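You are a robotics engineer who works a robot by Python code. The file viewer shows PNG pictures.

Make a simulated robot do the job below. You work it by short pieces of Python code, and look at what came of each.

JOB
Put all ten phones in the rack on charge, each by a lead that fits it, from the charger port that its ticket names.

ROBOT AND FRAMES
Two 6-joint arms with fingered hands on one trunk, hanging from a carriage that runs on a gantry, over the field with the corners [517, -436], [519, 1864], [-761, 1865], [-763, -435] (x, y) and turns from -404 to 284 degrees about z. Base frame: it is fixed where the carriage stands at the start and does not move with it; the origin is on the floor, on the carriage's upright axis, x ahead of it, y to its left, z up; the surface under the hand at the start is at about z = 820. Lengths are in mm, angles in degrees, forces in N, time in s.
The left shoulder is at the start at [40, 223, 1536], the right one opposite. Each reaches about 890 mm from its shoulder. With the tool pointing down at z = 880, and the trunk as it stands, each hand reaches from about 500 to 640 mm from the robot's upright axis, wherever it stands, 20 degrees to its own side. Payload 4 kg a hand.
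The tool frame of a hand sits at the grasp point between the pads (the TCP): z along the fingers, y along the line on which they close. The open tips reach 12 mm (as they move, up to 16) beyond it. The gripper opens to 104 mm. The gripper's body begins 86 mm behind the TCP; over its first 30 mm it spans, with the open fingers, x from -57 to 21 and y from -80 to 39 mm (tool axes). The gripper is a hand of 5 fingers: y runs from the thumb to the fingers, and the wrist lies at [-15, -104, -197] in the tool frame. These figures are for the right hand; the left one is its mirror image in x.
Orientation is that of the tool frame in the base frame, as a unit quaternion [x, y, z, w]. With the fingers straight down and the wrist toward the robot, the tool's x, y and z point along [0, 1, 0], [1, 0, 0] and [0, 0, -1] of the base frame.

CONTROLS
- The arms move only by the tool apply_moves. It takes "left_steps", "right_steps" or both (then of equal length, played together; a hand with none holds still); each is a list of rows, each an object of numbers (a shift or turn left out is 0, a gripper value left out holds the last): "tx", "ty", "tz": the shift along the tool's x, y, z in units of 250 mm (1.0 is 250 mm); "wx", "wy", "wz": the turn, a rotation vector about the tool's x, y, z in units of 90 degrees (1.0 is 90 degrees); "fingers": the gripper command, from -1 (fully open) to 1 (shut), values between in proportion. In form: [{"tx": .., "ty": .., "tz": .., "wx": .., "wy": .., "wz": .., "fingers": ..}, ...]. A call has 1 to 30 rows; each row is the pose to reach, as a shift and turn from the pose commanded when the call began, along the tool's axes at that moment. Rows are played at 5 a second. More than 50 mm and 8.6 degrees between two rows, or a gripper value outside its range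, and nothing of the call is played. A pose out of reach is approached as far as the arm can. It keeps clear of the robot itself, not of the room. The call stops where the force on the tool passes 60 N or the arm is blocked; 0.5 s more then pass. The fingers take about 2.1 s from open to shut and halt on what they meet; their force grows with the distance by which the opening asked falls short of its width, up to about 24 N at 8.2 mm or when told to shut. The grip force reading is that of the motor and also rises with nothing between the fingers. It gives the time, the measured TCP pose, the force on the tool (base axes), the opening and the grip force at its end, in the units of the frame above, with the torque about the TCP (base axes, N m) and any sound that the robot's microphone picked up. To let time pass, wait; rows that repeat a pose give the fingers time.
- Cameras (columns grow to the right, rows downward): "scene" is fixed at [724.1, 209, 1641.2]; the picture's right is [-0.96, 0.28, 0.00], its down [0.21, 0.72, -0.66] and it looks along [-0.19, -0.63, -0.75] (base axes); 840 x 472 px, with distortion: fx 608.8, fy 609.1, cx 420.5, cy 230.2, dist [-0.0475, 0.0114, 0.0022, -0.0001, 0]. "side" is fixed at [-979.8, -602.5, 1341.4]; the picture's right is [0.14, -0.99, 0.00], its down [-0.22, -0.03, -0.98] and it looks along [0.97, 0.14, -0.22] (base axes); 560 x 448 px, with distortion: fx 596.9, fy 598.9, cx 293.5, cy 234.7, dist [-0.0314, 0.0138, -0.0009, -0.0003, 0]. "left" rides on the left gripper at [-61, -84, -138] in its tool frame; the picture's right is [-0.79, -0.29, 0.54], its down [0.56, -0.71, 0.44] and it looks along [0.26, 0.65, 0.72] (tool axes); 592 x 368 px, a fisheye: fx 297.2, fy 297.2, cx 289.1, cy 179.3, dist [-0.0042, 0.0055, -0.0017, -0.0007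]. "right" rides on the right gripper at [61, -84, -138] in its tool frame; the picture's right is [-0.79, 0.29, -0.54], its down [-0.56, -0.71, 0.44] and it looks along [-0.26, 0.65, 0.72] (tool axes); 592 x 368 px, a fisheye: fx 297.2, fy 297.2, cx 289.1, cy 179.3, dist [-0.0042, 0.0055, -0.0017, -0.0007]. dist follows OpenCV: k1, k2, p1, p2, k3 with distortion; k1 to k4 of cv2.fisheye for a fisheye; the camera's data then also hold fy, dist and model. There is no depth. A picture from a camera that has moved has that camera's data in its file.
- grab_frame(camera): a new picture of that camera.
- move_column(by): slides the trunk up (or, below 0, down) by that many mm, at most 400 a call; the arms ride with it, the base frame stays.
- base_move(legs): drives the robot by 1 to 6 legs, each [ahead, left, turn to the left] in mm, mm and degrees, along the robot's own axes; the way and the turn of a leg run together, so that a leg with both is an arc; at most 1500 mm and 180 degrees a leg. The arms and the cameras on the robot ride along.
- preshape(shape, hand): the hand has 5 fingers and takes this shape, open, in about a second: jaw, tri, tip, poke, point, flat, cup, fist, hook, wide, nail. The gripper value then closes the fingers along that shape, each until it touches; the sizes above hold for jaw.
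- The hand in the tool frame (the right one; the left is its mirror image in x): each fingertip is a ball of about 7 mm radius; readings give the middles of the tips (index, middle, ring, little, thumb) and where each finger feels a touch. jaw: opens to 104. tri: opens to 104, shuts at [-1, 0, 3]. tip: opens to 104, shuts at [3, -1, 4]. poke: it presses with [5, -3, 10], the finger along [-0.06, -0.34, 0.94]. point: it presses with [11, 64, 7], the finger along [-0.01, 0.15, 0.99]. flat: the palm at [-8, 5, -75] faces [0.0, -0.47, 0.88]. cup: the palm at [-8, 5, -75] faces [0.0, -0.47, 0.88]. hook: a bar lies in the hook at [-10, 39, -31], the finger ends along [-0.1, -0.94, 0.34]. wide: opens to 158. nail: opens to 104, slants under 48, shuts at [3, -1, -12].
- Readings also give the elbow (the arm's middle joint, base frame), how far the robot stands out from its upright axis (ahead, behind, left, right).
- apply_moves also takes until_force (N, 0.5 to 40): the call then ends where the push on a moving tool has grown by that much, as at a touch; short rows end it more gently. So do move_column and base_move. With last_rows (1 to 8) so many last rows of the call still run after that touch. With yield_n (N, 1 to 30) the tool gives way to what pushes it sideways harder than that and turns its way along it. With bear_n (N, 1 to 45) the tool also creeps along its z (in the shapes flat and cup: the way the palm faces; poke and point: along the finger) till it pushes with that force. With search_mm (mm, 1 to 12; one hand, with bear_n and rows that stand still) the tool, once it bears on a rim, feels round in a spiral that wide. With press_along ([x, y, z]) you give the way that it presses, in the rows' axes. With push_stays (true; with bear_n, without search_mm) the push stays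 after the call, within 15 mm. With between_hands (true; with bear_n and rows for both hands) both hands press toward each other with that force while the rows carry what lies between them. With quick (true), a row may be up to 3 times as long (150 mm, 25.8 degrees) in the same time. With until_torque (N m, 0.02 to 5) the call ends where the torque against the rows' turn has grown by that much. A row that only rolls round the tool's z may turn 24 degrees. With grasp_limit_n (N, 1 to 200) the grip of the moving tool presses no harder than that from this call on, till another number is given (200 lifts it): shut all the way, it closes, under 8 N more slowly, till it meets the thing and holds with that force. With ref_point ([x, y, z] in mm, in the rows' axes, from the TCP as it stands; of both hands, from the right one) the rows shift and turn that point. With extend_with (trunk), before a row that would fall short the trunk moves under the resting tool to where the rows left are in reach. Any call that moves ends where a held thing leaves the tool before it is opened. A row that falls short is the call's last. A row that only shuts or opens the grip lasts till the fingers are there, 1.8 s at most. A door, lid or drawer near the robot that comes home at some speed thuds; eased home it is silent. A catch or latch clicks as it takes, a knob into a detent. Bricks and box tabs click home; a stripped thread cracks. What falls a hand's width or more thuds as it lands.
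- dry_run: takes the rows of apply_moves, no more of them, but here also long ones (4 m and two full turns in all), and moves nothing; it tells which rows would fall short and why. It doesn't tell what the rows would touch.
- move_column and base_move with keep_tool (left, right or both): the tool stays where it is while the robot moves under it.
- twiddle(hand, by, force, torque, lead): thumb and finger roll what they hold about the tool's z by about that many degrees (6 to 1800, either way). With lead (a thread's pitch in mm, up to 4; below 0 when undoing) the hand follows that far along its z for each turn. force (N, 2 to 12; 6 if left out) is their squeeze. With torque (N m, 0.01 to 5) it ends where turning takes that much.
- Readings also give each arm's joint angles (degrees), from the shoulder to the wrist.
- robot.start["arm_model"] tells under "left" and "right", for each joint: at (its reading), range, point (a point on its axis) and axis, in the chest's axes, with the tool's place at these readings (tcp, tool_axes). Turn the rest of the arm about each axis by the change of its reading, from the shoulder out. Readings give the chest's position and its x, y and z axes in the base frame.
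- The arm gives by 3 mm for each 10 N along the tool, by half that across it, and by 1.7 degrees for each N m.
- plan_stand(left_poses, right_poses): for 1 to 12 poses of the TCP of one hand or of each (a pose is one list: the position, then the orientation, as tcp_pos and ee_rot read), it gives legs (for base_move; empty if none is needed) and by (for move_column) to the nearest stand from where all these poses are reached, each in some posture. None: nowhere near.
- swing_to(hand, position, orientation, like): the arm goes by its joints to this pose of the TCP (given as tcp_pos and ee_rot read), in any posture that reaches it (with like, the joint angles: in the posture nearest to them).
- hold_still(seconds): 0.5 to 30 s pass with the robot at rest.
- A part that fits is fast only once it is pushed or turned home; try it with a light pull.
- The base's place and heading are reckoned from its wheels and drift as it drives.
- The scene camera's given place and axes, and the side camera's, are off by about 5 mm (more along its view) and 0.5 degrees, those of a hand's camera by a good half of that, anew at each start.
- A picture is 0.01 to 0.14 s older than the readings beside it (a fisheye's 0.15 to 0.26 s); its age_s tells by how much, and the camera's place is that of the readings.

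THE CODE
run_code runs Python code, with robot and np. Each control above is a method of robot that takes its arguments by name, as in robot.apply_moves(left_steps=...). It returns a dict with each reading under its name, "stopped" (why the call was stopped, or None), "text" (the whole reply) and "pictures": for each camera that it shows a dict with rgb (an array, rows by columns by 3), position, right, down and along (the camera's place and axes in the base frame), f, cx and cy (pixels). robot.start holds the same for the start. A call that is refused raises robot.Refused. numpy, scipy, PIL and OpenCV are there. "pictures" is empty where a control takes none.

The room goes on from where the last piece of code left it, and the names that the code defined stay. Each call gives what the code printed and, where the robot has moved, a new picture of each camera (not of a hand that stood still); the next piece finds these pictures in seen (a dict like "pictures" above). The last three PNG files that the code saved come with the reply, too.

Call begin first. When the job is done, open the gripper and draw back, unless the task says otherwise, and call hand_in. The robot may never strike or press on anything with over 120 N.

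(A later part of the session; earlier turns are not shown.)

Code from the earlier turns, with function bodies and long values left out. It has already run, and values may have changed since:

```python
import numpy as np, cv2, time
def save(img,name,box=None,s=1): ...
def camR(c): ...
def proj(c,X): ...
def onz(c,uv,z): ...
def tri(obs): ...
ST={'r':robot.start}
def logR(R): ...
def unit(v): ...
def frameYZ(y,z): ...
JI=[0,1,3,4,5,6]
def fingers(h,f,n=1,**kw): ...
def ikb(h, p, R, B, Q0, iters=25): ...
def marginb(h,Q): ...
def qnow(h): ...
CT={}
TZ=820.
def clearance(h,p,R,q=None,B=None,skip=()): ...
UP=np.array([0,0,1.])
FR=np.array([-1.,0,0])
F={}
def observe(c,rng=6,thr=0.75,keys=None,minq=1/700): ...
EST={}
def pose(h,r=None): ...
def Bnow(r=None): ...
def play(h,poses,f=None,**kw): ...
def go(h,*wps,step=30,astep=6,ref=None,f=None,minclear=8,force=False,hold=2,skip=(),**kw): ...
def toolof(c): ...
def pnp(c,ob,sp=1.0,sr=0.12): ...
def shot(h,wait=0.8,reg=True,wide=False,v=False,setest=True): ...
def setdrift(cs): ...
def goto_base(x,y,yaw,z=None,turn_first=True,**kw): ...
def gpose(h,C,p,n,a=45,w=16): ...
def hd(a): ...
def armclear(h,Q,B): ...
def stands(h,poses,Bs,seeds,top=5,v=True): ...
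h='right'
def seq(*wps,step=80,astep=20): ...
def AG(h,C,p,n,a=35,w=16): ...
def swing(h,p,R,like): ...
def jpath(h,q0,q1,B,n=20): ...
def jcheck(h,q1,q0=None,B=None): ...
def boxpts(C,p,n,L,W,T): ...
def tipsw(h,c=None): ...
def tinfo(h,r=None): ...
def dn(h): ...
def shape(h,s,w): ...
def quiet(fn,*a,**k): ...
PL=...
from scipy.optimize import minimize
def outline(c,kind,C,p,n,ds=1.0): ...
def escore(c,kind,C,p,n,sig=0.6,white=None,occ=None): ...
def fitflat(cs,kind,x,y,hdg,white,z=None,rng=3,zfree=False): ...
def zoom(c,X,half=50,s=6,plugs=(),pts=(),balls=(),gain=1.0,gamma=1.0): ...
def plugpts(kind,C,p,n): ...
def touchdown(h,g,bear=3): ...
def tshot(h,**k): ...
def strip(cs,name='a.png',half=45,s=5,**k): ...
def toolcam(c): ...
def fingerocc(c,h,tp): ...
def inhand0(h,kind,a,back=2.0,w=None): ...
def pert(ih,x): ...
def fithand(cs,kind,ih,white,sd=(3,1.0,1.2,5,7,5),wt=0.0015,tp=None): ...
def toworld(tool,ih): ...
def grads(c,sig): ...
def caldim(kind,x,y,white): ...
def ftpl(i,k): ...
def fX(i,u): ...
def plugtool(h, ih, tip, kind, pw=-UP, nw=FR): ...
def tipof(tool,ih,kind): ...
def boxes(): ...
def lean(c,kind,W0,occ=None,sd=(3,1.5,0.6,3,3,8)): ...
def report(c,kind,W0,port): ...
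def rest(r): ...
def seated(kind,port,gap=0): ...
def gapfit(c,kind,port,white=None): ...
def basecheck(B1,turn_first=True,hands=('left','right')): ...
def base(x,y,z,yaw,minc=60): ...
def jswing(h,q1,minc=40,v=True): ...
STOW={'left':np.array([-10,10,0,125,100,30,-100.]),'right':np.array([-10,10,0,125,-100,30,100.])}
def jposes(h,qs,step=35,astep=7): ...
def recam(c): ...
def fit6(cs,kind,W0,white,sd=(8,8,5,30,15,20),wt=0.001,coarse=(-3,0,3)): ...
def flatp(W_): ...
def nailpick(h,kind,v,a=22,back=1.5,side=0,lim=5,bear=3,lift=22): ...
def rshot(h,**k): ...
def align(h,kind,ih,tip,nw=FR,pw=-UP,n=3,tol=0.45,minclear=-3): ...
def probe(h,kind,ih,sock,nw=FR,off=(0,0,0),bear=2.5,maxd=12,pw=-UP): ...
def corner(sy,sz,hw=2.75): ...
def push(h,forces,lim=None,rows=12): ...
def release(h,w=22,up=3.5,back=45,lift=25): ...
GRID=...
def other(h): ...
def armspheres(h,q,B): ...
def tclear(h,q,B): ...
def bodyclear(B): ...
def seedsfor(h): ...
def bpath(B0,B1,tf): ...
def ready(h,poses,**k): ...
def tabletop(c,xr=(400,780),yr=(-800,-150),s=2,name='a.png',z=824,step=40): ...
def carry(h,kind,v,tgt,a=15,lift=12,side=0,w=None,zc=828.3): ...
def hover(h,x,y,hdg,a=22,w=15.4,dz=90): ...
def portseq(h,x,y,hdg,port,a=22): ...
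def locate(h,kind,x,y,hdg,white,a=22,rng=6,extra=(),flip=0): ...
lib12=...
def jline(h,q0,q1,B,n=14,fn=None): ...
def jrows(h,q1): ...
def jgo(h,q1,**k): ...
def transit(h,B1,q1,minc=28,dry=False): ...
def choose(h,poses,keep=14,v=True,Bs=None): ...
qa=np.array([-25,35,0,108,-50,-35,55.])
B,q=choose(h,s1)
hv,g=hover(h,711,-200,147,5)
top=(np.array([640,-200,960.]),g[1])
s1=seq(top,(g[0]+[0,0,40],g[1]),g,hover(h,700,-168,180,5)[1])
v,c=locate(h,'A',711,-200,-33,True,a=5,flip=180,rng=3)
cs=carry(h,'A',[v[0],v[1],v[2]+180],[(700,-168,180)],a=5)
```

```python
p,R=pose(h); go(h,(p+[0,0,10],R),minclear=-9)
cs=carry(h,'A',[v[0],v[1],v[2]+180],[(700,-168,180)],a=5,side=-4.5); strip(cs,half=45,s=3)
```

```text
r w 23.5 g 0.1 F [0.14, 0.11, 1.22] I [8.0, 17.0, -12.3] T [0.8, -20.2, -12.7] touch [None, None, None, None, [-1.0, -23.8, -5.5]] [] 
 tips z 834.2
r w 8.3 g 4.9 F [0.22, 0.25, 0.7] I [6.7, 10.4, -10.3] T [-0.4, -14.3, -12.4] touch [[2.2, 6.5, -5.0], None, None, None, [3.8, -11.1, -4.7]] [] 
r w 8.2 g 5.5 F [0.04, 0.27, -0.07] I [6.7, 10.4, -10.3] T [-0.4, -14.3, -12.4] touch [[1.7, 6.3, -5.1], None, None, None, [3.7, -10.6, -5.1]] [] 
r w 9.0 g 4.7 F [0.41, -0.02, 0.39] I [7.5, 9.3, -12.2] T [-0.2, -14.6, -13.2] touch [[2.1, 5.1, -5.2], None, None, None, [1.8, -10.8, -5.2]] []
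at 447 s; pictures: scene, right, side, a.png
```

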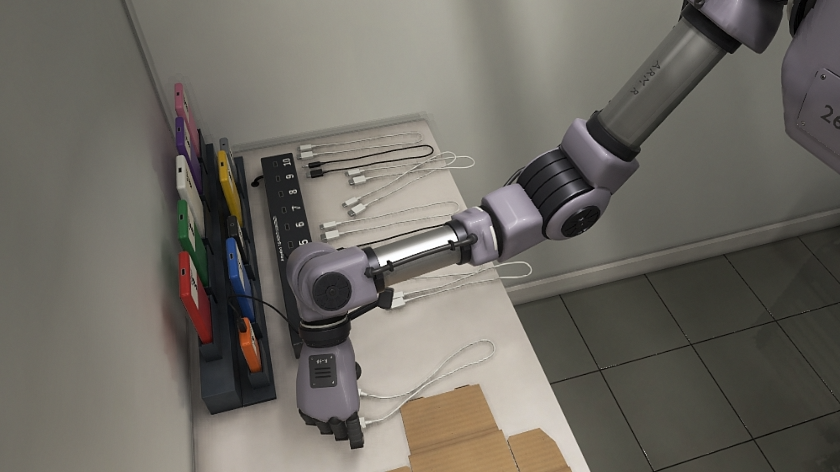

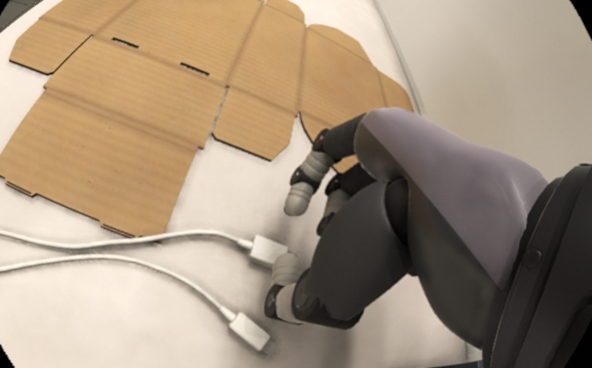

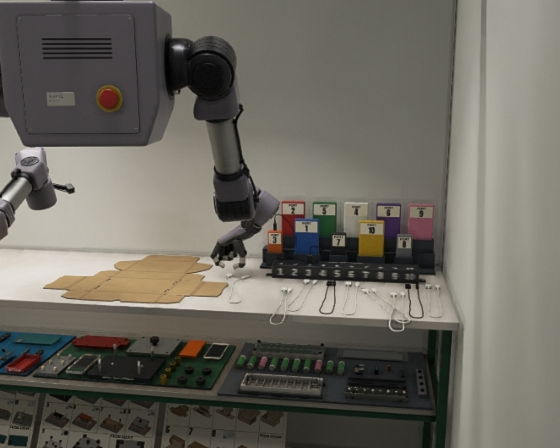

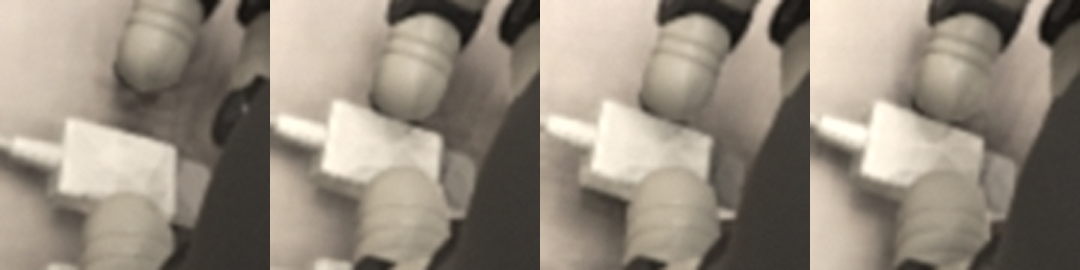

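```python
p,R=pose(h); go(h,(p+[-10,0,30],R),(np.array([640,-190,970.]),R)); sB=shot('scene',0)
v,sc=fitflat([sB],'A',700,-168,-10,True,rng=9); print(v,sc)
port=F['p1']['X']; s2,mid=portseq(h,v[0],v[1],v[2],port)
c=ready(h,s2)
v,c=locate(h,'A',*v,True,rng=3); save(zoom(c,c['W'][1],40,4,[c['W']]),'b.png')
cs=nailpick(h,'A',v,a=22,back=2); strip(cs,half=45,s=3)
```

```text
[ 699.7  -170.12   -2.87] 0.3809572021386306
stand 19 [ 250.  -20. 1500.   20.] margin 19 clear 135 q5 17 [ -8  -3  98 138  95 -49] [-15  28  52 -39  42  -1]
transit via 5 clear [98. 67.] cap [80. 60.]
STOPPED stopped in leg 2: the robot was blocked (head on something outside, ahead, 1.79 m up); the commanded pose is now the measured one
reg n 9 rms 0.2 shift [-0.63  1.3  -0.51] [-0.17 -0.66  0.13]
drift yaw 0.34 at work [-0.91  1.31  0.  ]
flat [ 699.04 -169.33   -4.3 ] 0.387 n 9
r w 23.2 g 0.0 F [-1.44, 0.16, 4.21] I [7.7, 17.7, -11.6] T [0.1, -19.0, -12.6] touch [[3.3, 13.8, -6.2], None, None, None, [-4.3, -13.8, -6.4]] [] 
 tips [array([ 692.27, -187.93,  828.33]), array([ 695.6 , -150.58,  828.65])] 0
r w 11.9 g 3.1 F [-0.14, 0.31, 1.2] I [7.6, 9.7, -12.7] T [0.1, -16.3, -14.0] touch [[4.2, 6.0, -12.4], None, None, None, [0.5, -10.0, -11.8]] [] 
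r w 11.3 g 3.1 F [0.03, -0.04, -0.23] I [7.6, 9.7, -12.7] T [0.1, -16.3, -14.0] touch [[5.6, 4.8, -11.9], None, None, None, [1.6, -9.8, -13.3]] []
at 479 s; hardest press of base, trunk or arm so far: 43 N; pictures: scene, right, left, side, b.png, a.png
```

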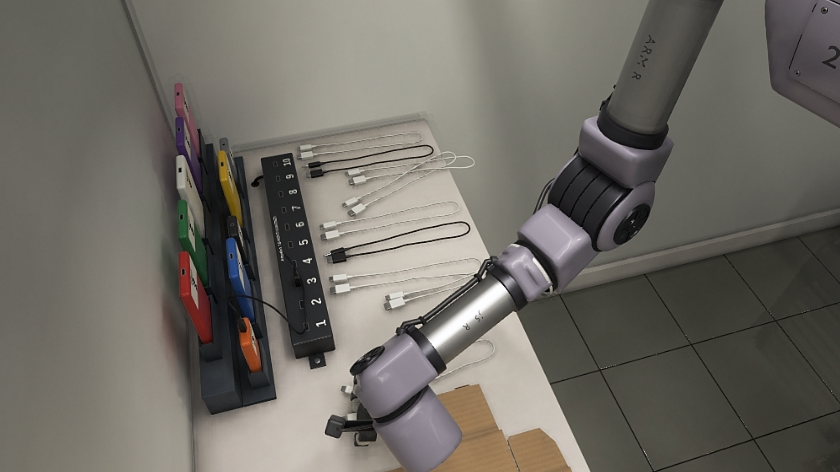

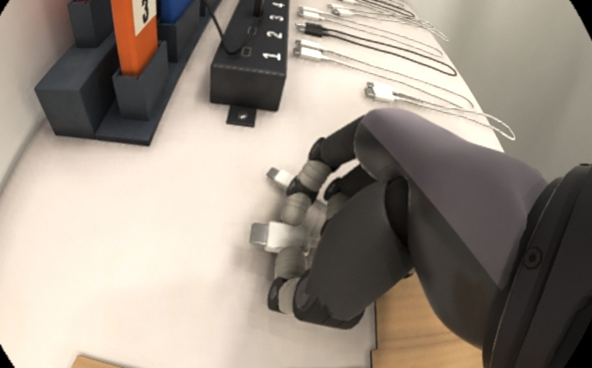

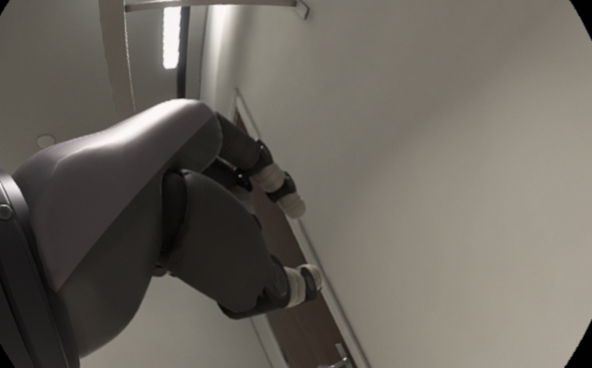

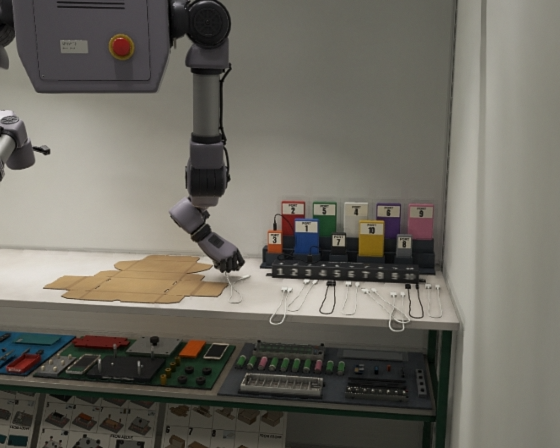

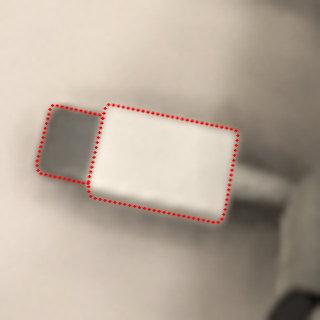

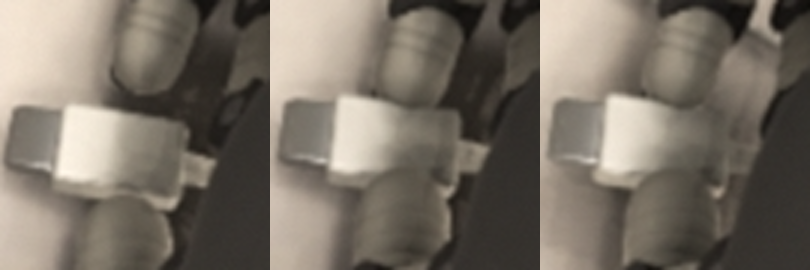

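```python
print(Bnow(), ST['r']['stands out'])
ql=qnow('left'); ups=[]
EST['left']=None; pl,Rl=pose('left'); print(pl,Rl@CT['left'][1][:,2])
for dq in ([0,0,0,0,0,0,0],[0,0,0,0,-25,30,-20],[0,0,0,0,0,35,40],[0,0,0,0,0,35,-40],[0,0,0,0,-40,40,40],[0,0,0,0,-60,50,0],[0,0,0,0,-90,50,0],[0,0,0,0,-90,50,40],[0,0,0,0,-90,50,80]):
    q=ql+np.array(dq); p_,R_=armspheres('left',q,Bnow()); print(dq,p_,R_@CT['left'][1][:,2],R_@CT['left'][1][:,0])
c=shot('left',0,reg=False); save(c['rgb'],'a.png',None,2)
```

```text
[ 228.39  -26.61 1500.9    19.55] [553.0, 94.0, 376.0, 338.0]
[ 614.16  468.69 1253.9 ] [0.42 0.8  0.42]
[0, 0, 0, 0, 0, 0, 0] [ 614.53  467.95 1252.74] [0.42 0.8  0.42] [ 0.88 -0.26 -0.4 ]
[0, 0, 0, 0, -25, 30, -20] [ 472.82  551.84 1299.8 ] [-0.11  0.74  0.66] [ 0.65  0.56 -0.52]
[0, 0, 0, 0, 0, 35, 40] [ 523.56  532.74 1235.79] [-0.06  1.    0.03] [0.95 0.05 0.32]
[0, 0, 0, 0, 0, 35, -40] [ 484.4   544.58 1208.17] [-0.03  0.93  0.37] [ 0.49  0.33 -0.8 ]
[0, 0, 0, 0, -40, 40, 40] [ 445.86  532.59 1362.94] [-0.35  0.73  0.58] [0.93 0.21 0.3 ]
[0, 0, 0, 0, -60, 50, 0] [ 367.06  501.73 1408.33] [-0.52  0.26  0.81] [0.57 0.82 0.1 ]
[0, 0, 0, 0, -90, 50, 0] [ 357.05  401.59 1479.31] [-0.43 -0.24  0.87] [0.42 0.8  0.43]
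[0, 0, 0, 0, -90, 50, 40] [ 381.12  392.6  1484.73] [-0.5  -0.07  0.87] [0.82 0.28 0.49]
[0, 0, 0, 0, -90, 50, 80] [ 394.21  369.89 1486.45] [-0.44  0.11  0.89] [ 0.81 -0.38  0.45]
at 479 s; hardest press of base, trunk or arm so far: 43 N; pictures: a.png
```

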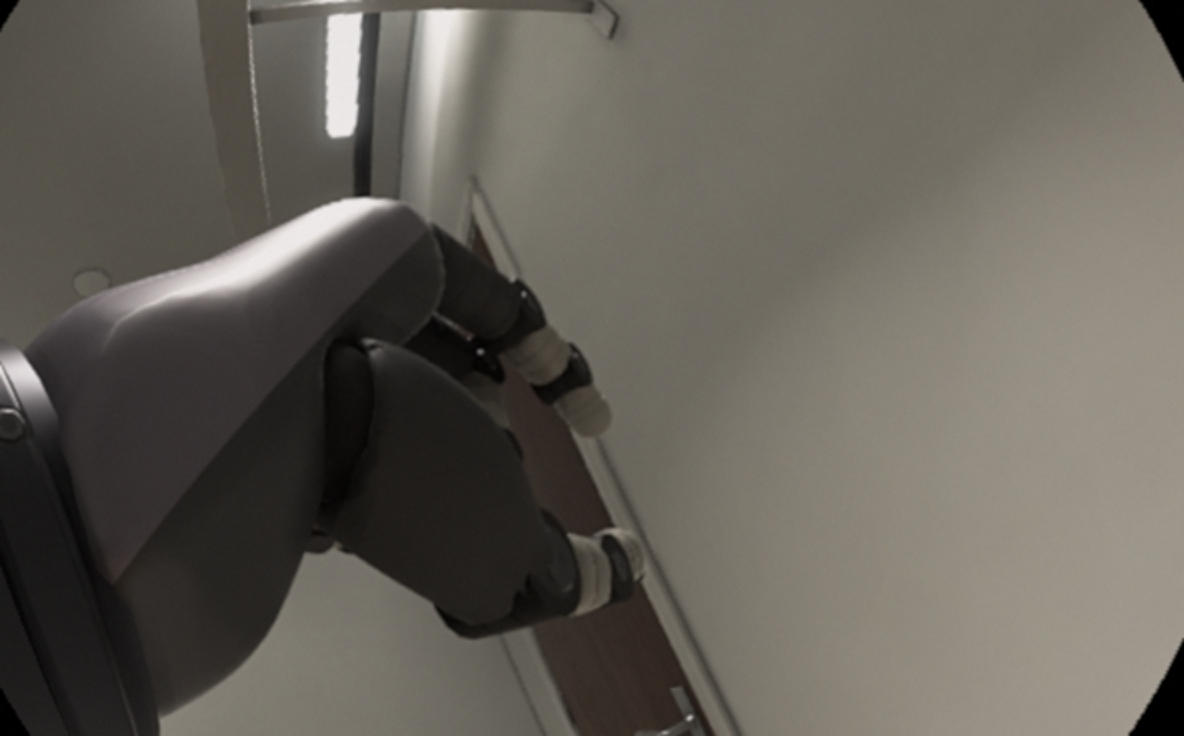

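```python
u0=c
jgo('left',ql+np.array([0,0,0,0,-60,10,-40])); u1=shot('left',reg=False)
jgo('left',ql+np.array([0,0,0,0,-110,30,-20])); u2=shot('left',reg=False)
for u in (u0,u1,u2): print(u['position'],u['along'],u['right'])
save(np.hstack([u1['rgb'],u2['rgb']]),'a.png',None,1.25)
```

```text
[ 546.48  314.18 1211.8 ] [0.42 0.8  0.42] [ 0.88 -0.25 -0.4 ]
[ 476.84  455.77 1243.1 ] [0.27 0.19 0.94] [ 0.17  0.95 -0.24]
[ 446.12  424.59 1355.5 ] [ 0.09 -0.51  0.85] [0.11 0.86 0.5 ]
at 487 s; hardest press of base, trunk or arm so far: 43 N; pictures: scene, left, side, a.png
```

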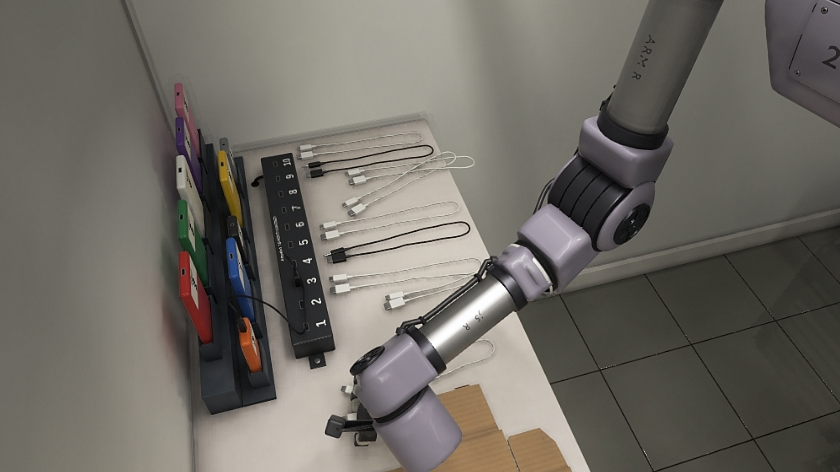

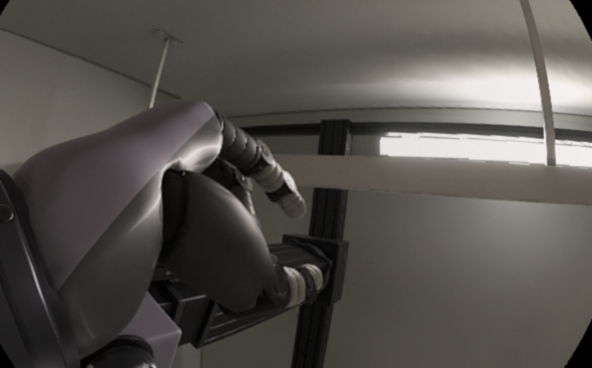

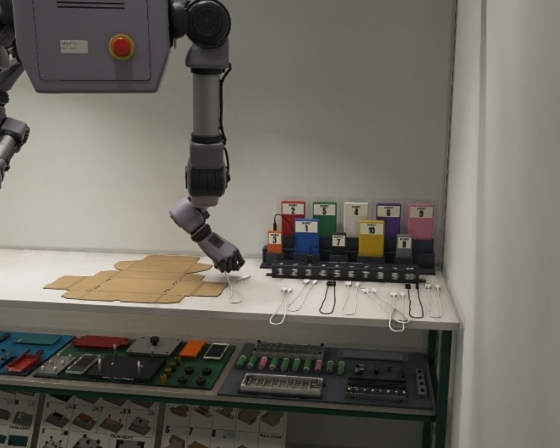

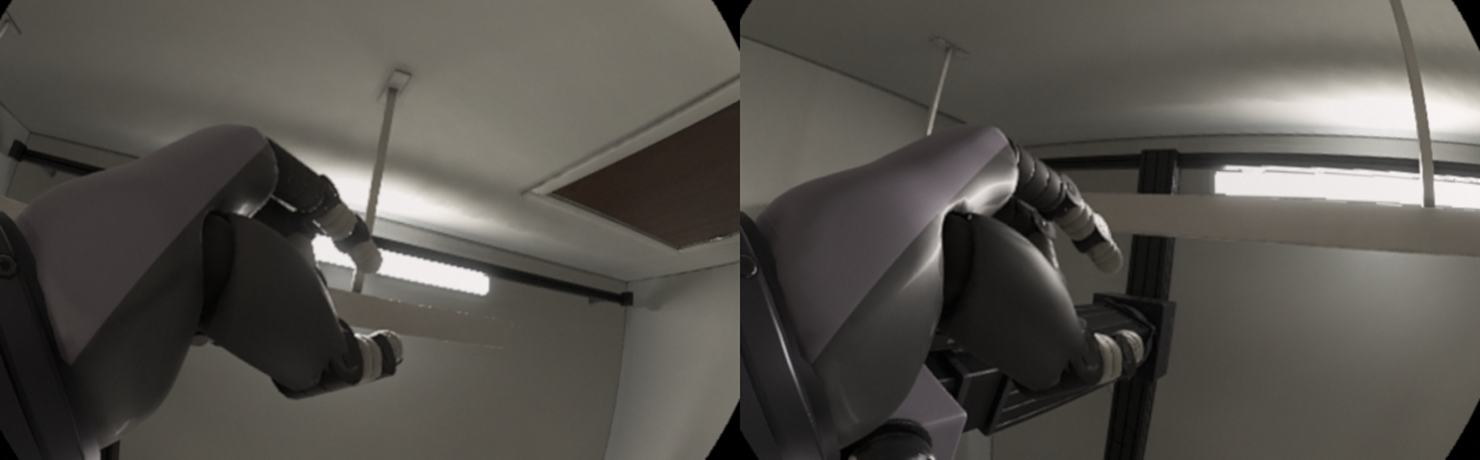

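```python
print('bracket foot',tri([(u1,np.array([357,292])/1.25),(u2,np.array([1427-740,206])/1.25)]),tri([(u0,np.array([252,15])/2),(u2,np.array([1427-740,206])/1.25)]))
print('wall foot',tri([(u1,np.array([393,88])/1.25),(u0,np.array([597,8])/2)]))
for uv in ((450,160),(450,196),(570,203),(340,189)): print(uv,onz(u2,uv,1790))
jgo('left',ql+np.array([0,0,0,0,-140,40,20])); u3=shot('left',reg=False)
B=Bnow()
for u in (u2,u3):
    im=cv2.resize(u['rgb'],None,fx=1.5,fy=1.5); im=np.clip(255*(im/255.)**0.6,0,255).astype(np.uint8)
    for z in (1790,):
        for r_,col in ((120,(255,0,0)),(180,(0,255,0)),(240,(0,128,255))):
            for an in range(0,360,6):
                X=np.array([B[0],B[1],z])+r_*hd(an); uv=proj(u,X)*1.5
                if (X-u['position'])@u['along']>0: cv2.circle(im,(int(uv[0]),int(uv[1])),1,col,-1)
    u['im']=im
save(np.hstack([u2['im'],u3['im']]),'a.png')
```

```text
bracket foot (array([ 530.54,  579.42, 1792.1 ]), [0.2, 0.3]) (array([ 530.28,  577.48, 1795.08]), [1.3, 1.8])
wall foot (array([ 919.67,  585.16, 1806.32]), [0.6, 0.6])
(450, 160) [ 530.25  424.13 1790.  ]
(450, 196) [ 479.21  426.51 1790.  ]
(570, 203) [ 479.18  613.65 1790.  ]
(340, 189) [ 479.11  257.15 1790.  ]
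at 490 s; hardest press of base, trunk or arm so far: 43 N; pictures: scene, left, side, a.png
```

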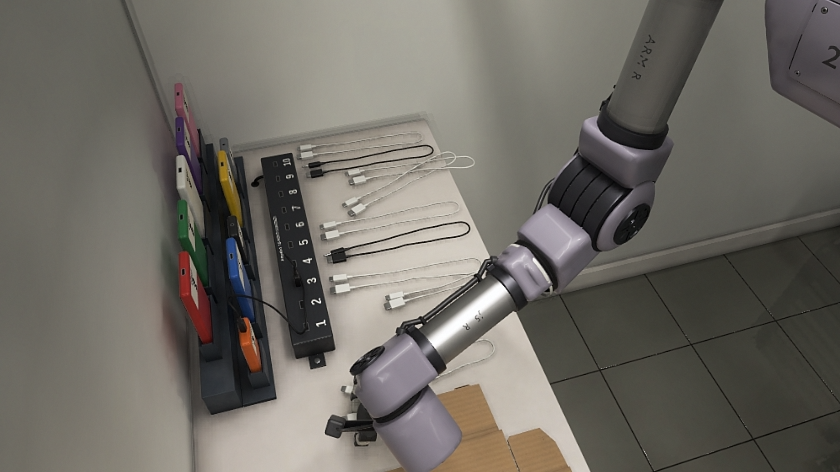

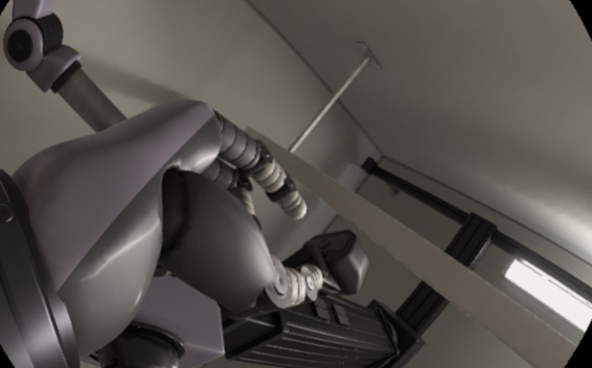

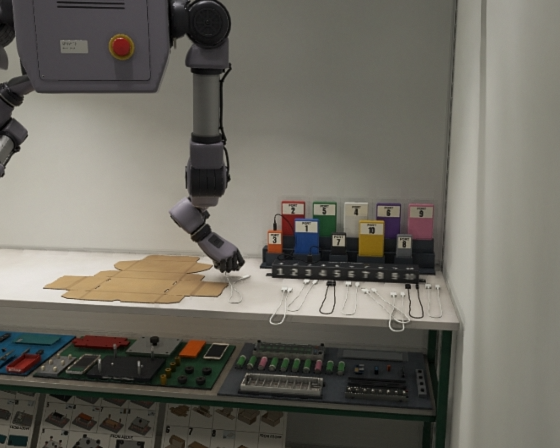

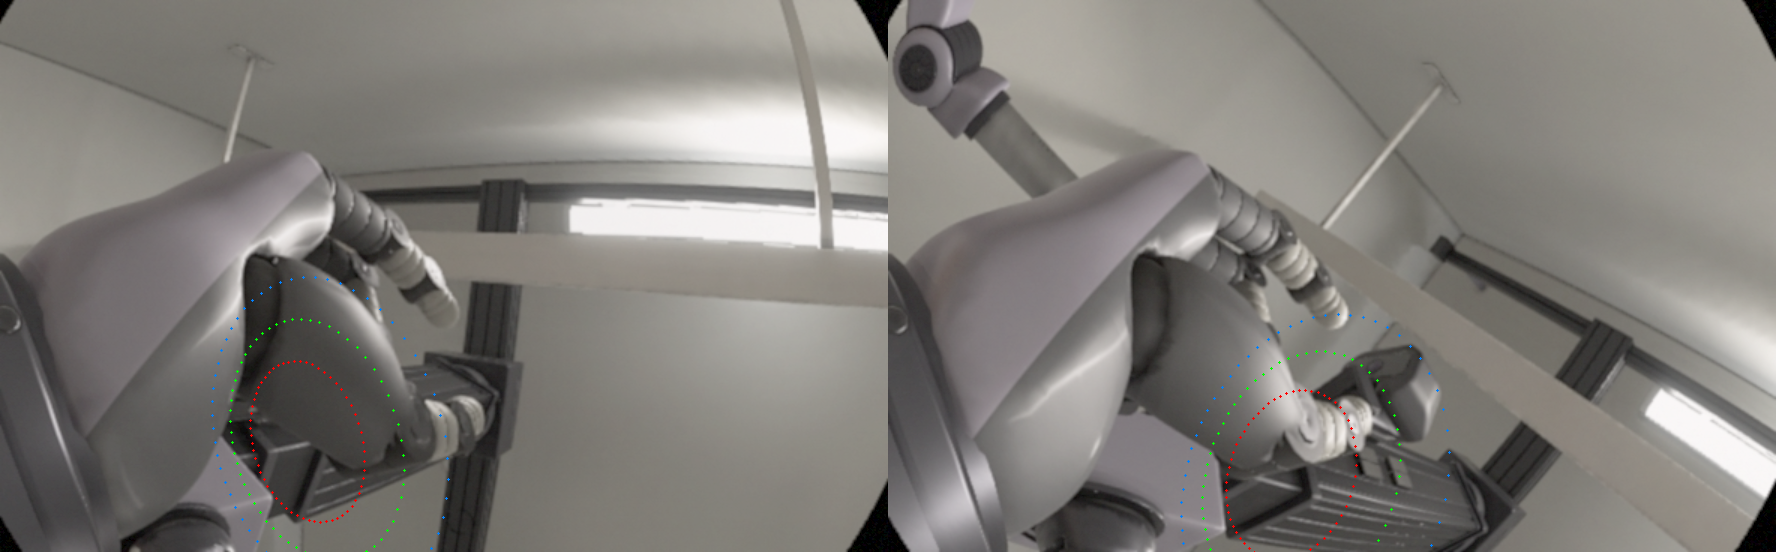

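```python
jgo('left',STOW['left'])
GRID={'right':np.array([[x,y,z,w] for x in range(-50,201,50) for y in range(-420,201,50) for z in (1340,1390,1440,1490,1540,1590) for w in range(-40,101,10)],float),
      'left':np.array([[x,y,z,w] for x in range(-50,201,50) for y in range(-420,101,50) for z in (1340,1390,1440,1490,1540,1590) for w in range(-130,11,10)],float)}
_gb=goto_base
def goto_base(x,y,yaw,z=None,turn_first=True,**kw):
    assert x<=203
    r=_gb(x,y,yaw,z,turn_first,**kw); e=Bnow()-[x,y,z if z is not None else Bnow()[2],yaw]
    if np.abs(e).max()>15: raise RuntimeError('base off %s %s'%(e,rest(r)))
    return r
def track(h,B1,tf):
    p,R=pose(h); q=qnow(h); m=99; c=999
    for B in bpath(Bnow(),np.array(B1,float),tf):
        Q,E=ikb(h,p,R,B,q,20)
        if E[0]>1.5 or np.abs(Q[0]-q).max()>35: return -1,q
        q=Q[0]; m=min(m,marginb(h,Q)[0],abs(q[5])*1.5,armclear(h,Q,B[None])[0]/2,(tclear(other(h),qnow(other(h)),B)-20),bodyclear(B)-20)
    return m,q
def reseat(h,poses,keep=12,v=True):
    # a stand for the coming poses, reached under the resting tool
    q0=qnow(h); ps=[pose(h)]+list(poses); cur=stands(h,ps,Bnow()[None],[q0],v=False)
    if cur and cur[0][0]>=keep and Bnow()[0]<206: print('stay',round(cur[0][0])); return
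    out=stands(h,ps,GRID[h],[q0],v=False); B0=Bnow(); out.sort(key=lambda o:-(min(o[0],28)-np.linalg.norm(o[1][:3]-B0[:3])/80-abs(o[1][3]-B0[3])/10))
    for o in out[:60]:
        res=[(track(h,o[1],tf),tf) for tf in ((False,) if B0[0]>206 else (True,False))]; (m,q),tf=max(res,key=lambda r:r[0][0])
        if m>=min(8,marginb(h,q0[None])[0]-1) and np.abs(q-o[5]).max()<5:
            print('reseat',round(o[0]),o[1],'way',round(m),np.round(o[5][JI]).astype(int),np.round(o[6][JI]).astype(int))
            goto_base(o[1][0],o[1][1],o[1][3],o[1][2],tf,keep_tool=h); return
    raise RuntimeError('no stand to slide to (%d)'%len(out))
def portway(h,port,a=22):
    p,R=pose(h); i1=gpose(h,port+[-55,0,75],-UP,FR,a,15.4); i2=gpose(h,port+[0,0,14],-UP,FR,a,15.4)
    mid=(np.array([640,(p[1]+port[1])/2,935.]),frameYZ([1,0,0.3],[0.45,0,-0.86]))
    r1=gpose(h,port+[-50,0,75],-UP,FR,45,15.4); r2=gpose(h,port+[0,0,14],-UP,FR,45,15.4)
    return mid,i1,seq((p,R),mid,i1,i2,i1,r1,r2)[1:]
fingers(h,1.0,3,grasp_limit_n=14); c5=tshot(h)
EST[h]=None; p,R=pose(h); go(h,(p+[-45,-50,55],R),step=15)
mid,i1,ps=portway(h,port); reseat(h,ps); c6=tshot(h,wide=True,v=True)
if c6['n']>=5: setdrift([c6])
strip([c5,c6],half=45,s=3)
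```

```text
r w 11.1 g 6.2 F [0.05, -0.4, 0.07] I [7.6, 9.7, -12.7] T [0.4, -15.5, -13.6] touch [[4.9, 6.0, -10.3], None, None, None, [2.9, -10.3, -13.2]] [] 
reseat 14 [ 150. -120. 1490.   30.] way 14 [  3   5  86 148 101 -39] [-10  26  53 -37  32   3]
reg n 12 rms 0.15 shift [ 2.08 -2.41 -0.64] [ 0.01 -0.32 -0.33]
r w 10.2 g 7.0 F [0.22, 0.14, -0.08] I [6.7, 9.2, -10.4] T [2.1, -14.7, -13.7] touch [[7.1, 6.3, -10.9], None, None, None, [2.4, -10.2, -12.7]] [] 
drift yaw 0.01 at work [-1.35 -1.65  0.  ]
at 505 s; hardest press of base, trunk or arm so far: 43 N; pictures: scene, right, left, side, a.png
```

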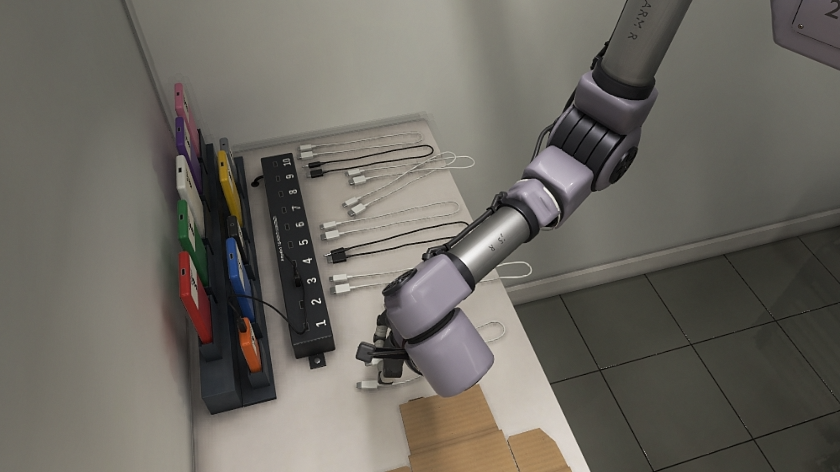

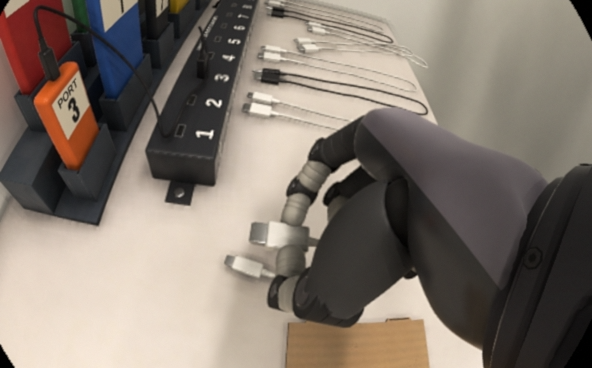

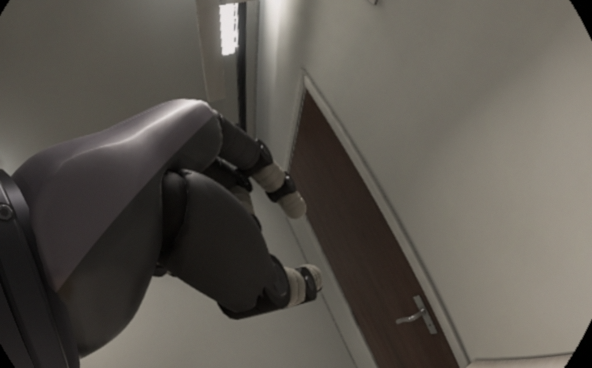

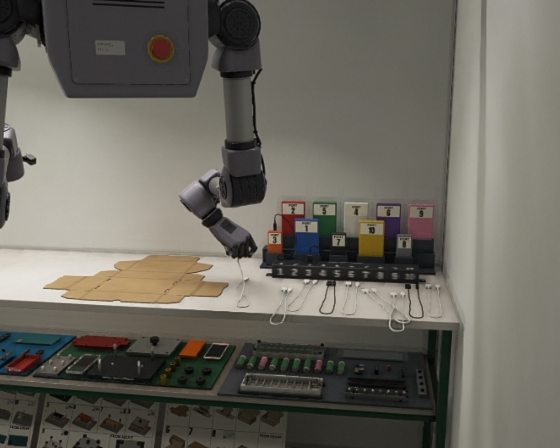

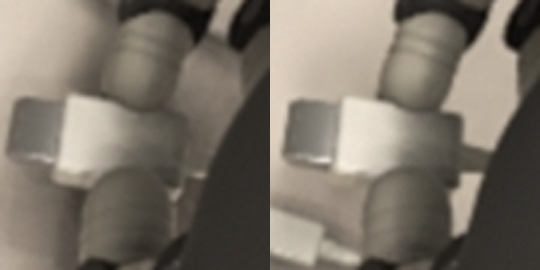

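```python
go(h,mid,astep=5); c7=tshot(h); go(h,i1,astep=5); c8=rshot(h,v=True)
ih0=pert(inhand0(h,'A',22),np.array([-1,0.9,0,0,0,0])); x,s_=fithand([c7,c8],'A',ih0,True,sd=(3,0.7,2,4,6,4)); print(x,s_); ih=pert(ih0,x)
go(h,plugtool(h,ih,port+[-25,0,22],'A'),step=15); c9=rshot(h,v=True); print(fithand([c9],'A',ih0,True,sd=(3,0.7,2,4,6,4)))
sB=shot('scene',0)
save(np.hstack([zoom(toolcam(c),ih[0]+5*ih[1],40,4,[('A',*ih)]) for c in (c7,c8,c9)]+[zoom(c8,port,40,4,[],[port],gamma=0.6)]),'a.png')
```

```text
r w 10.2 g 6.6 F [-0.03, 0.23, 0.3] I [6.7, 9.2, -10.4] T [2.1, -14.7, -13.7] touch [[6.5, 6.2, -12.0], None, None, None, [1.7, -9.8, -13.0]] [] 
reg n 7 rms 0.24 shift [ 0.79  0.86 -0.1 ] [ 0.07 -0.1   0.24]
[ 1.08  1.49  0.23 -1.95  1.32  0.6 ] 0.2633211587092612
(array([ 0.91,  0.75, -0.67,  2.95,  3.96, -1.86]), np.float64(0.22406988620692012))
at 518 s; hardest press of base, trunk or arm so far: 43 N; pictures: scene, right, side, a.png
```

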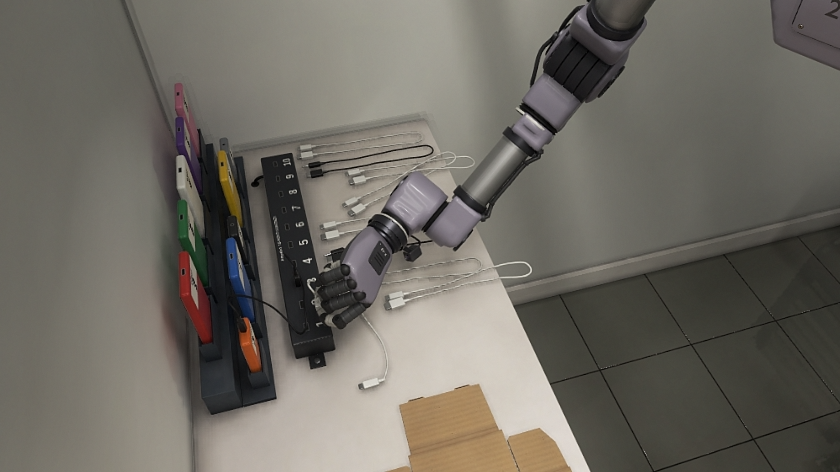

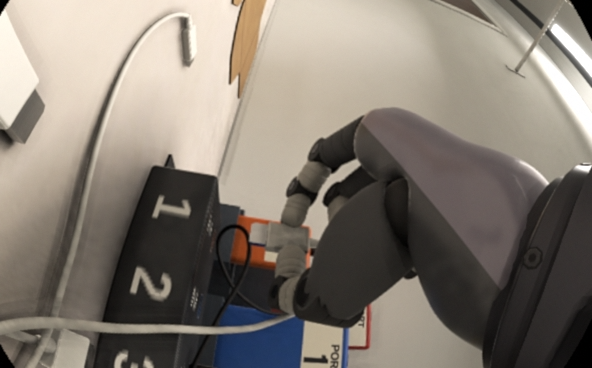

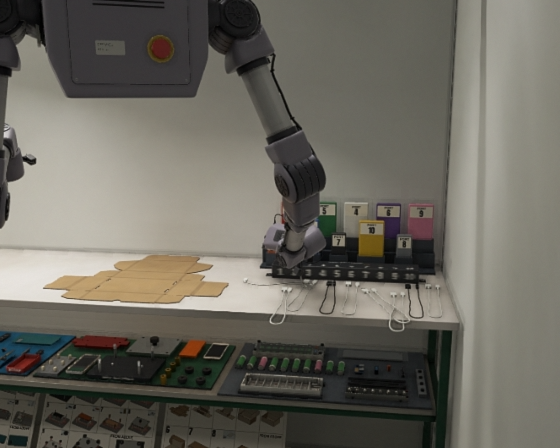

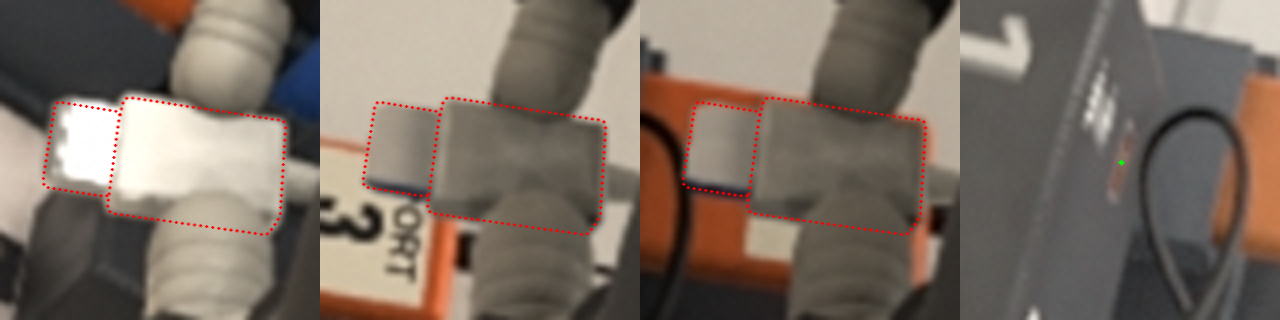

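```python
def handmask(h,uv):
    u,v=uv
    if h=='left': u=578-u
    if v>338 and u<470: return False
    return (u>262 and v>245) or (u>280 and v>135) or (u>315 and v>100)
def register(c,wide=False,v=False):
    c0=c; n=0; e=[9]
    for rng,thr in (((10,0.8),(3,0.8)) if wide else ((4,0.8),)):
        ob=[o for o in observe(c,rng,thr) if not(rng>5 and o[0][0] in '0123uv')]
        for it in range(6):
            if len(ob)<2 or (len(ob)==2 and min(o[2] for o in ob)<0.9): return c0,0
            c1,e=pnp(c0,ob,*((8,0.6) if wide else (1.2,0.15)))
            bad=e>max(0.5,e.max()*0.6)
            if not bad.any(): break
            ob=[o for o,b_ in zip(ob,bad) if not b_]
        c=c1; n=len(ob)
    if v: print('reg n',n,'rms',round(float(np.sqrt(np.mean(e**2))),2),'shift',toolof(c)[0]-toolof(c0)[0],logR(camR(c)@camR(c0).T))
    return c,n
def rshot(h,**k):
    c=shot(h,**k)
    if c['n']<2:
        c2,n=register(c,wide=True)
        if n>=3: c=c2; c['n']=n
    if c['n']>=2: EST[h]=toolof(c)
    c['tips']=tipsw(h,c); c['ft']=ST['r'][h+'_fingertips']; return c
def align(h,kind,ih,tip,nw=FR,pw=-UP,n=3,tol=0.45,minclear=-3):
    for i in range(n):
        go(h,plugtool(h,ih,tip,kind,pw,nw),step=10,minclear=minclear); c=rshot(h); e=tipof(toolof(c),ih,kind)-tip
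        if np.linalg.norm(e[:2])<tol or c['n']<2: break
    print(' align err',e,'n',c['n'],'tries',i+1); return c
c,n=register(c9,v=True); print([(k,round(s,2)) for k,_,s in observe(c9,4,0.5)])
W_=toworld(toolof(c),ih); i0=zoom(sB,W_[0],20,8,[('A',*W_)],gamma=0.8)
ih=pert(ih0,np.array([1.0,0.8,-0.8,0,1.5,-0.3])); EST[h]=toolof(c)
go(h,plugtool(h,ih,port+[-8,0,8],'A'),step=8)
ca,cb,e=probe(h,'A',ih,port)
save(np.hstack([i0]+[zoom(cc,port+[0,0,12],40,4,[('A',*toworld(toolof(cc),ih))],[port],gamma=0.8) for cc in (ca,cb)]),'a.png')
```

```text
reg n 4 rms 0.09 shift [1.74 1.67 0.17] [ 0.02 -0.3  -0.02]
[('f1', 0.96), ('f2', 0.98), ('2_orange', 0.62), ('u_blue', 1.0), ('w_blue', 0.59), ('1_red', 0.96)]
 align err [-0.17  0.03 -1.43] n 3 tries 1
 probe [0 0 0] -> [ 0.13  0.73 -2.62] n 3 []
r w 8.8 g 6.0 F [-0.2, 0.88, 2.11] I [7.3, 9.6, -10.8] T [-1.1, -14.8, -13.6] touch [[5.5, 5.4, -10.1], None, None, None, [0.7, -9.7, -11.4]] []
at 525 s; hardest press of base, trunk or arm so far: 43 N; pictures: scene, right, side, a.png
```

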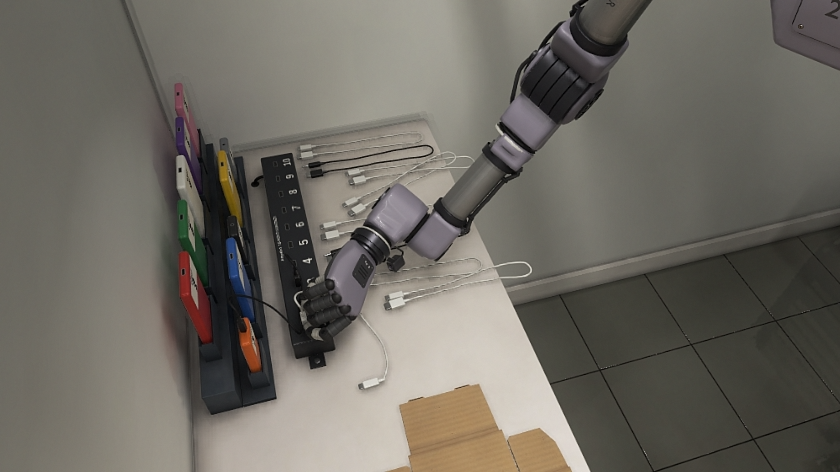

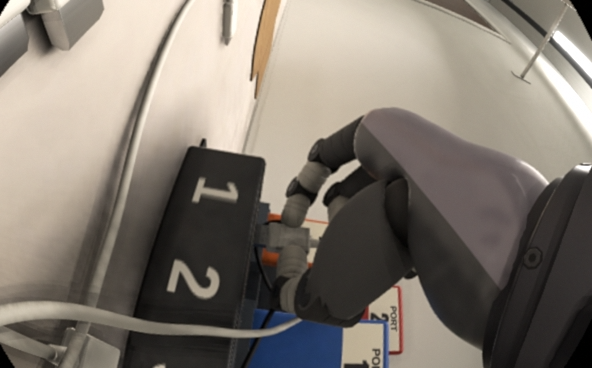

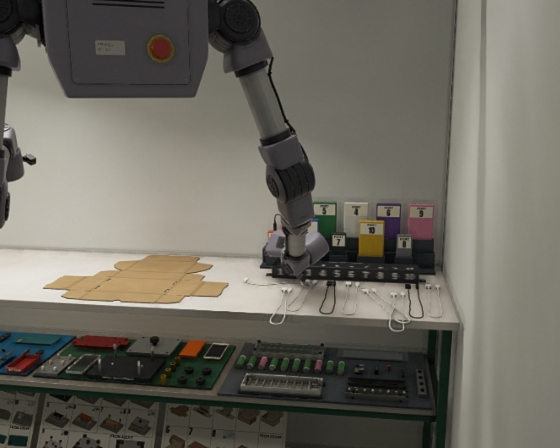

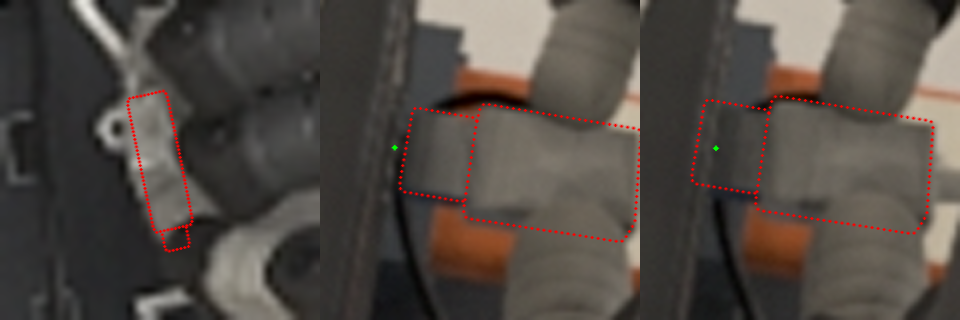

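```python
def depth(c,kind,ih,sock):
    # where the plug itself is, from the picture; the hidden part of the tip is left out
    h=c['hand']; occf=fingerocc(c,h,c.get('ft',ST['r'][h+'_fingertips'])); W0=toworld(toolof(c),ih)
    u0=proj(c,sock+[0,0,2.0]); e=unit(proj(c,sock+[0,0,12])-proj(c,sock))
    occ=lambda pts:occf(pts)|((pts-u0)@e<0)
    f=lambda x,sig:-escore(c,kind,*pert(W0,np.array([x[0],x[1],0,0,0,x[2]])),sig,None,occ)+0.001*((x[0]/5)**2+(x[1]/2)**2+(x[2]/8)**2)
    v=min([np.array([a_,b_,c_]) for a_ in np.arange(-6,1.1,1) for b_ in (-2,-1,0,1,2) for c_ in (-8,-4,0,4,8)],key=lambda x:f(x,0.9))
    v=minimize(f,v,args=(0.6,),method='Nelder-Mead',options=dict(initial_simplex=np.vstack([v,v+np.diag([.5,.5,2])]),xatol=0.05,fatol=1e-5,maxfev=150)).x
    W_=pert(W0,np.array([v[0],v[1],0,0,0,v[2]])); t=W_[0]+W_[1]*(PL[kind]['L']/2+PL[kind]['l'])-sock; print('  plug tip',t,'slip',v); c['W']=(kind,*W_); return t
def dshow(cs,sock,name='a.png',s=4,half=36): save(np.hstack([zoom(cc,sock+[0,0,12],half,s,[cc['W']] if 'W' in cc else [],[sock],gamma=0.8) for cc in cs]),name)
depth(ca,'A',ih,port); depth(cb,'A',ih,port)
push(h,[4],rows=8); cc=rshot(h); depth(cc,'A',ih,port); dshow([ca,cb,cc],port)
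```

```text
plug tip [-0.17  0.56  2.34] slip [-0.75  0.31 -2.32]
  plug tip [ 0.13 -0.41 -1.98] slip [-0.64  0.8   0.92]
r w 8.4 g 13.9 F [-0.44, 0.56, 3.06] I [7.3, 9.6, -10.8] T [-1.1, -14.8, -13.6] touch [[4.3, 6.2, -8.3], None, None, None, [2.2, -10.0, -9.3]] [] 
  plug tip [ 0.43  0.49 -2.25] slip [-1.04  0.7  -0.34]
at 527 s; hardest press of base, trunk or arm so far: 43 N; pictures: scene, side, a.png
```

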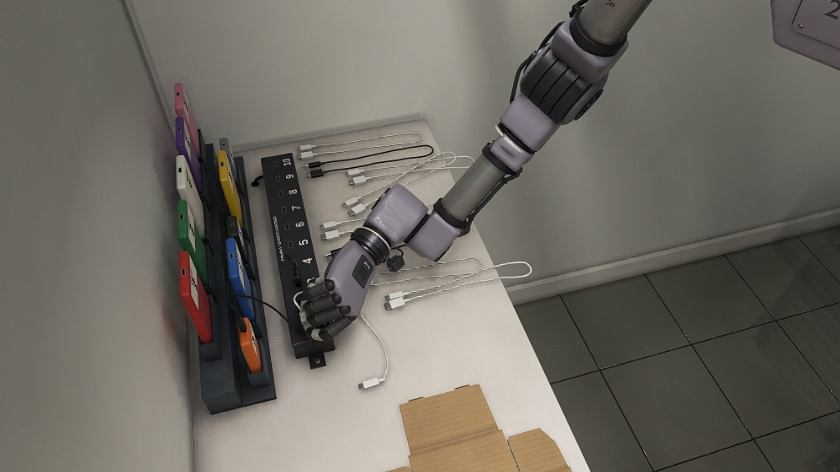

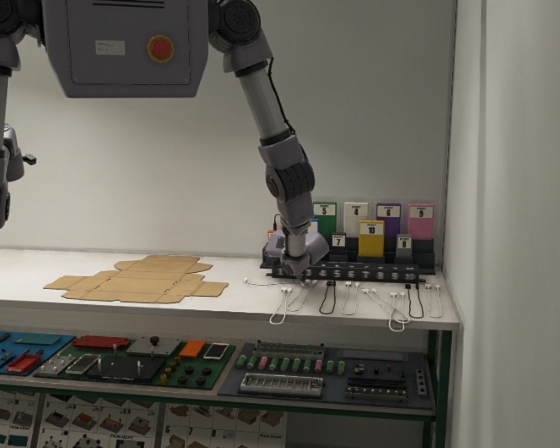

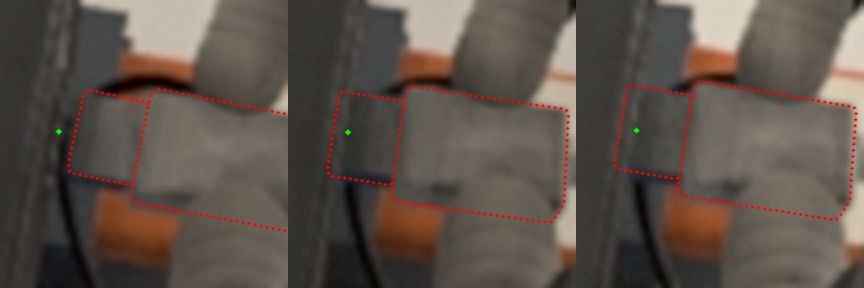

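```python
push(h,[8],lim=12,rows=12); cd=rshot(h); t=depth(cd,'A',ih,port); print(cd['position'],tipof(toolof(cd),ih,'A')-port); sB=shot('scene',0)
save(np.hstack([zoom(cd,port+[0,0,12],36,4,[cd['W']],[port],gamma=0.8),zoom(sB,port+[0,0,18],18,8,[cd['W']],gamma=0.8)]),'a.png')
```

```text
r w 8.4 g 11.4 F [-0.68, 1.43, 6.63] I [7.3, 9.6, -10.8] T [-1.9, -13.5, -13.1] touch [[3.6, 6.0, -9.2], None, None, None, [0.6, -10.8, -9.1]] [] 
  plug tip [ 1.05 -0.26 -3.48] slip [-2.29  0.43  3.32]
[ 592.55 -392.88  859.27] [ 1.05  1.38 -5.8 ]
at 531 s; hardest press of base, trunk or arm so far: 43 N; pictures: scene, side, a.png
```

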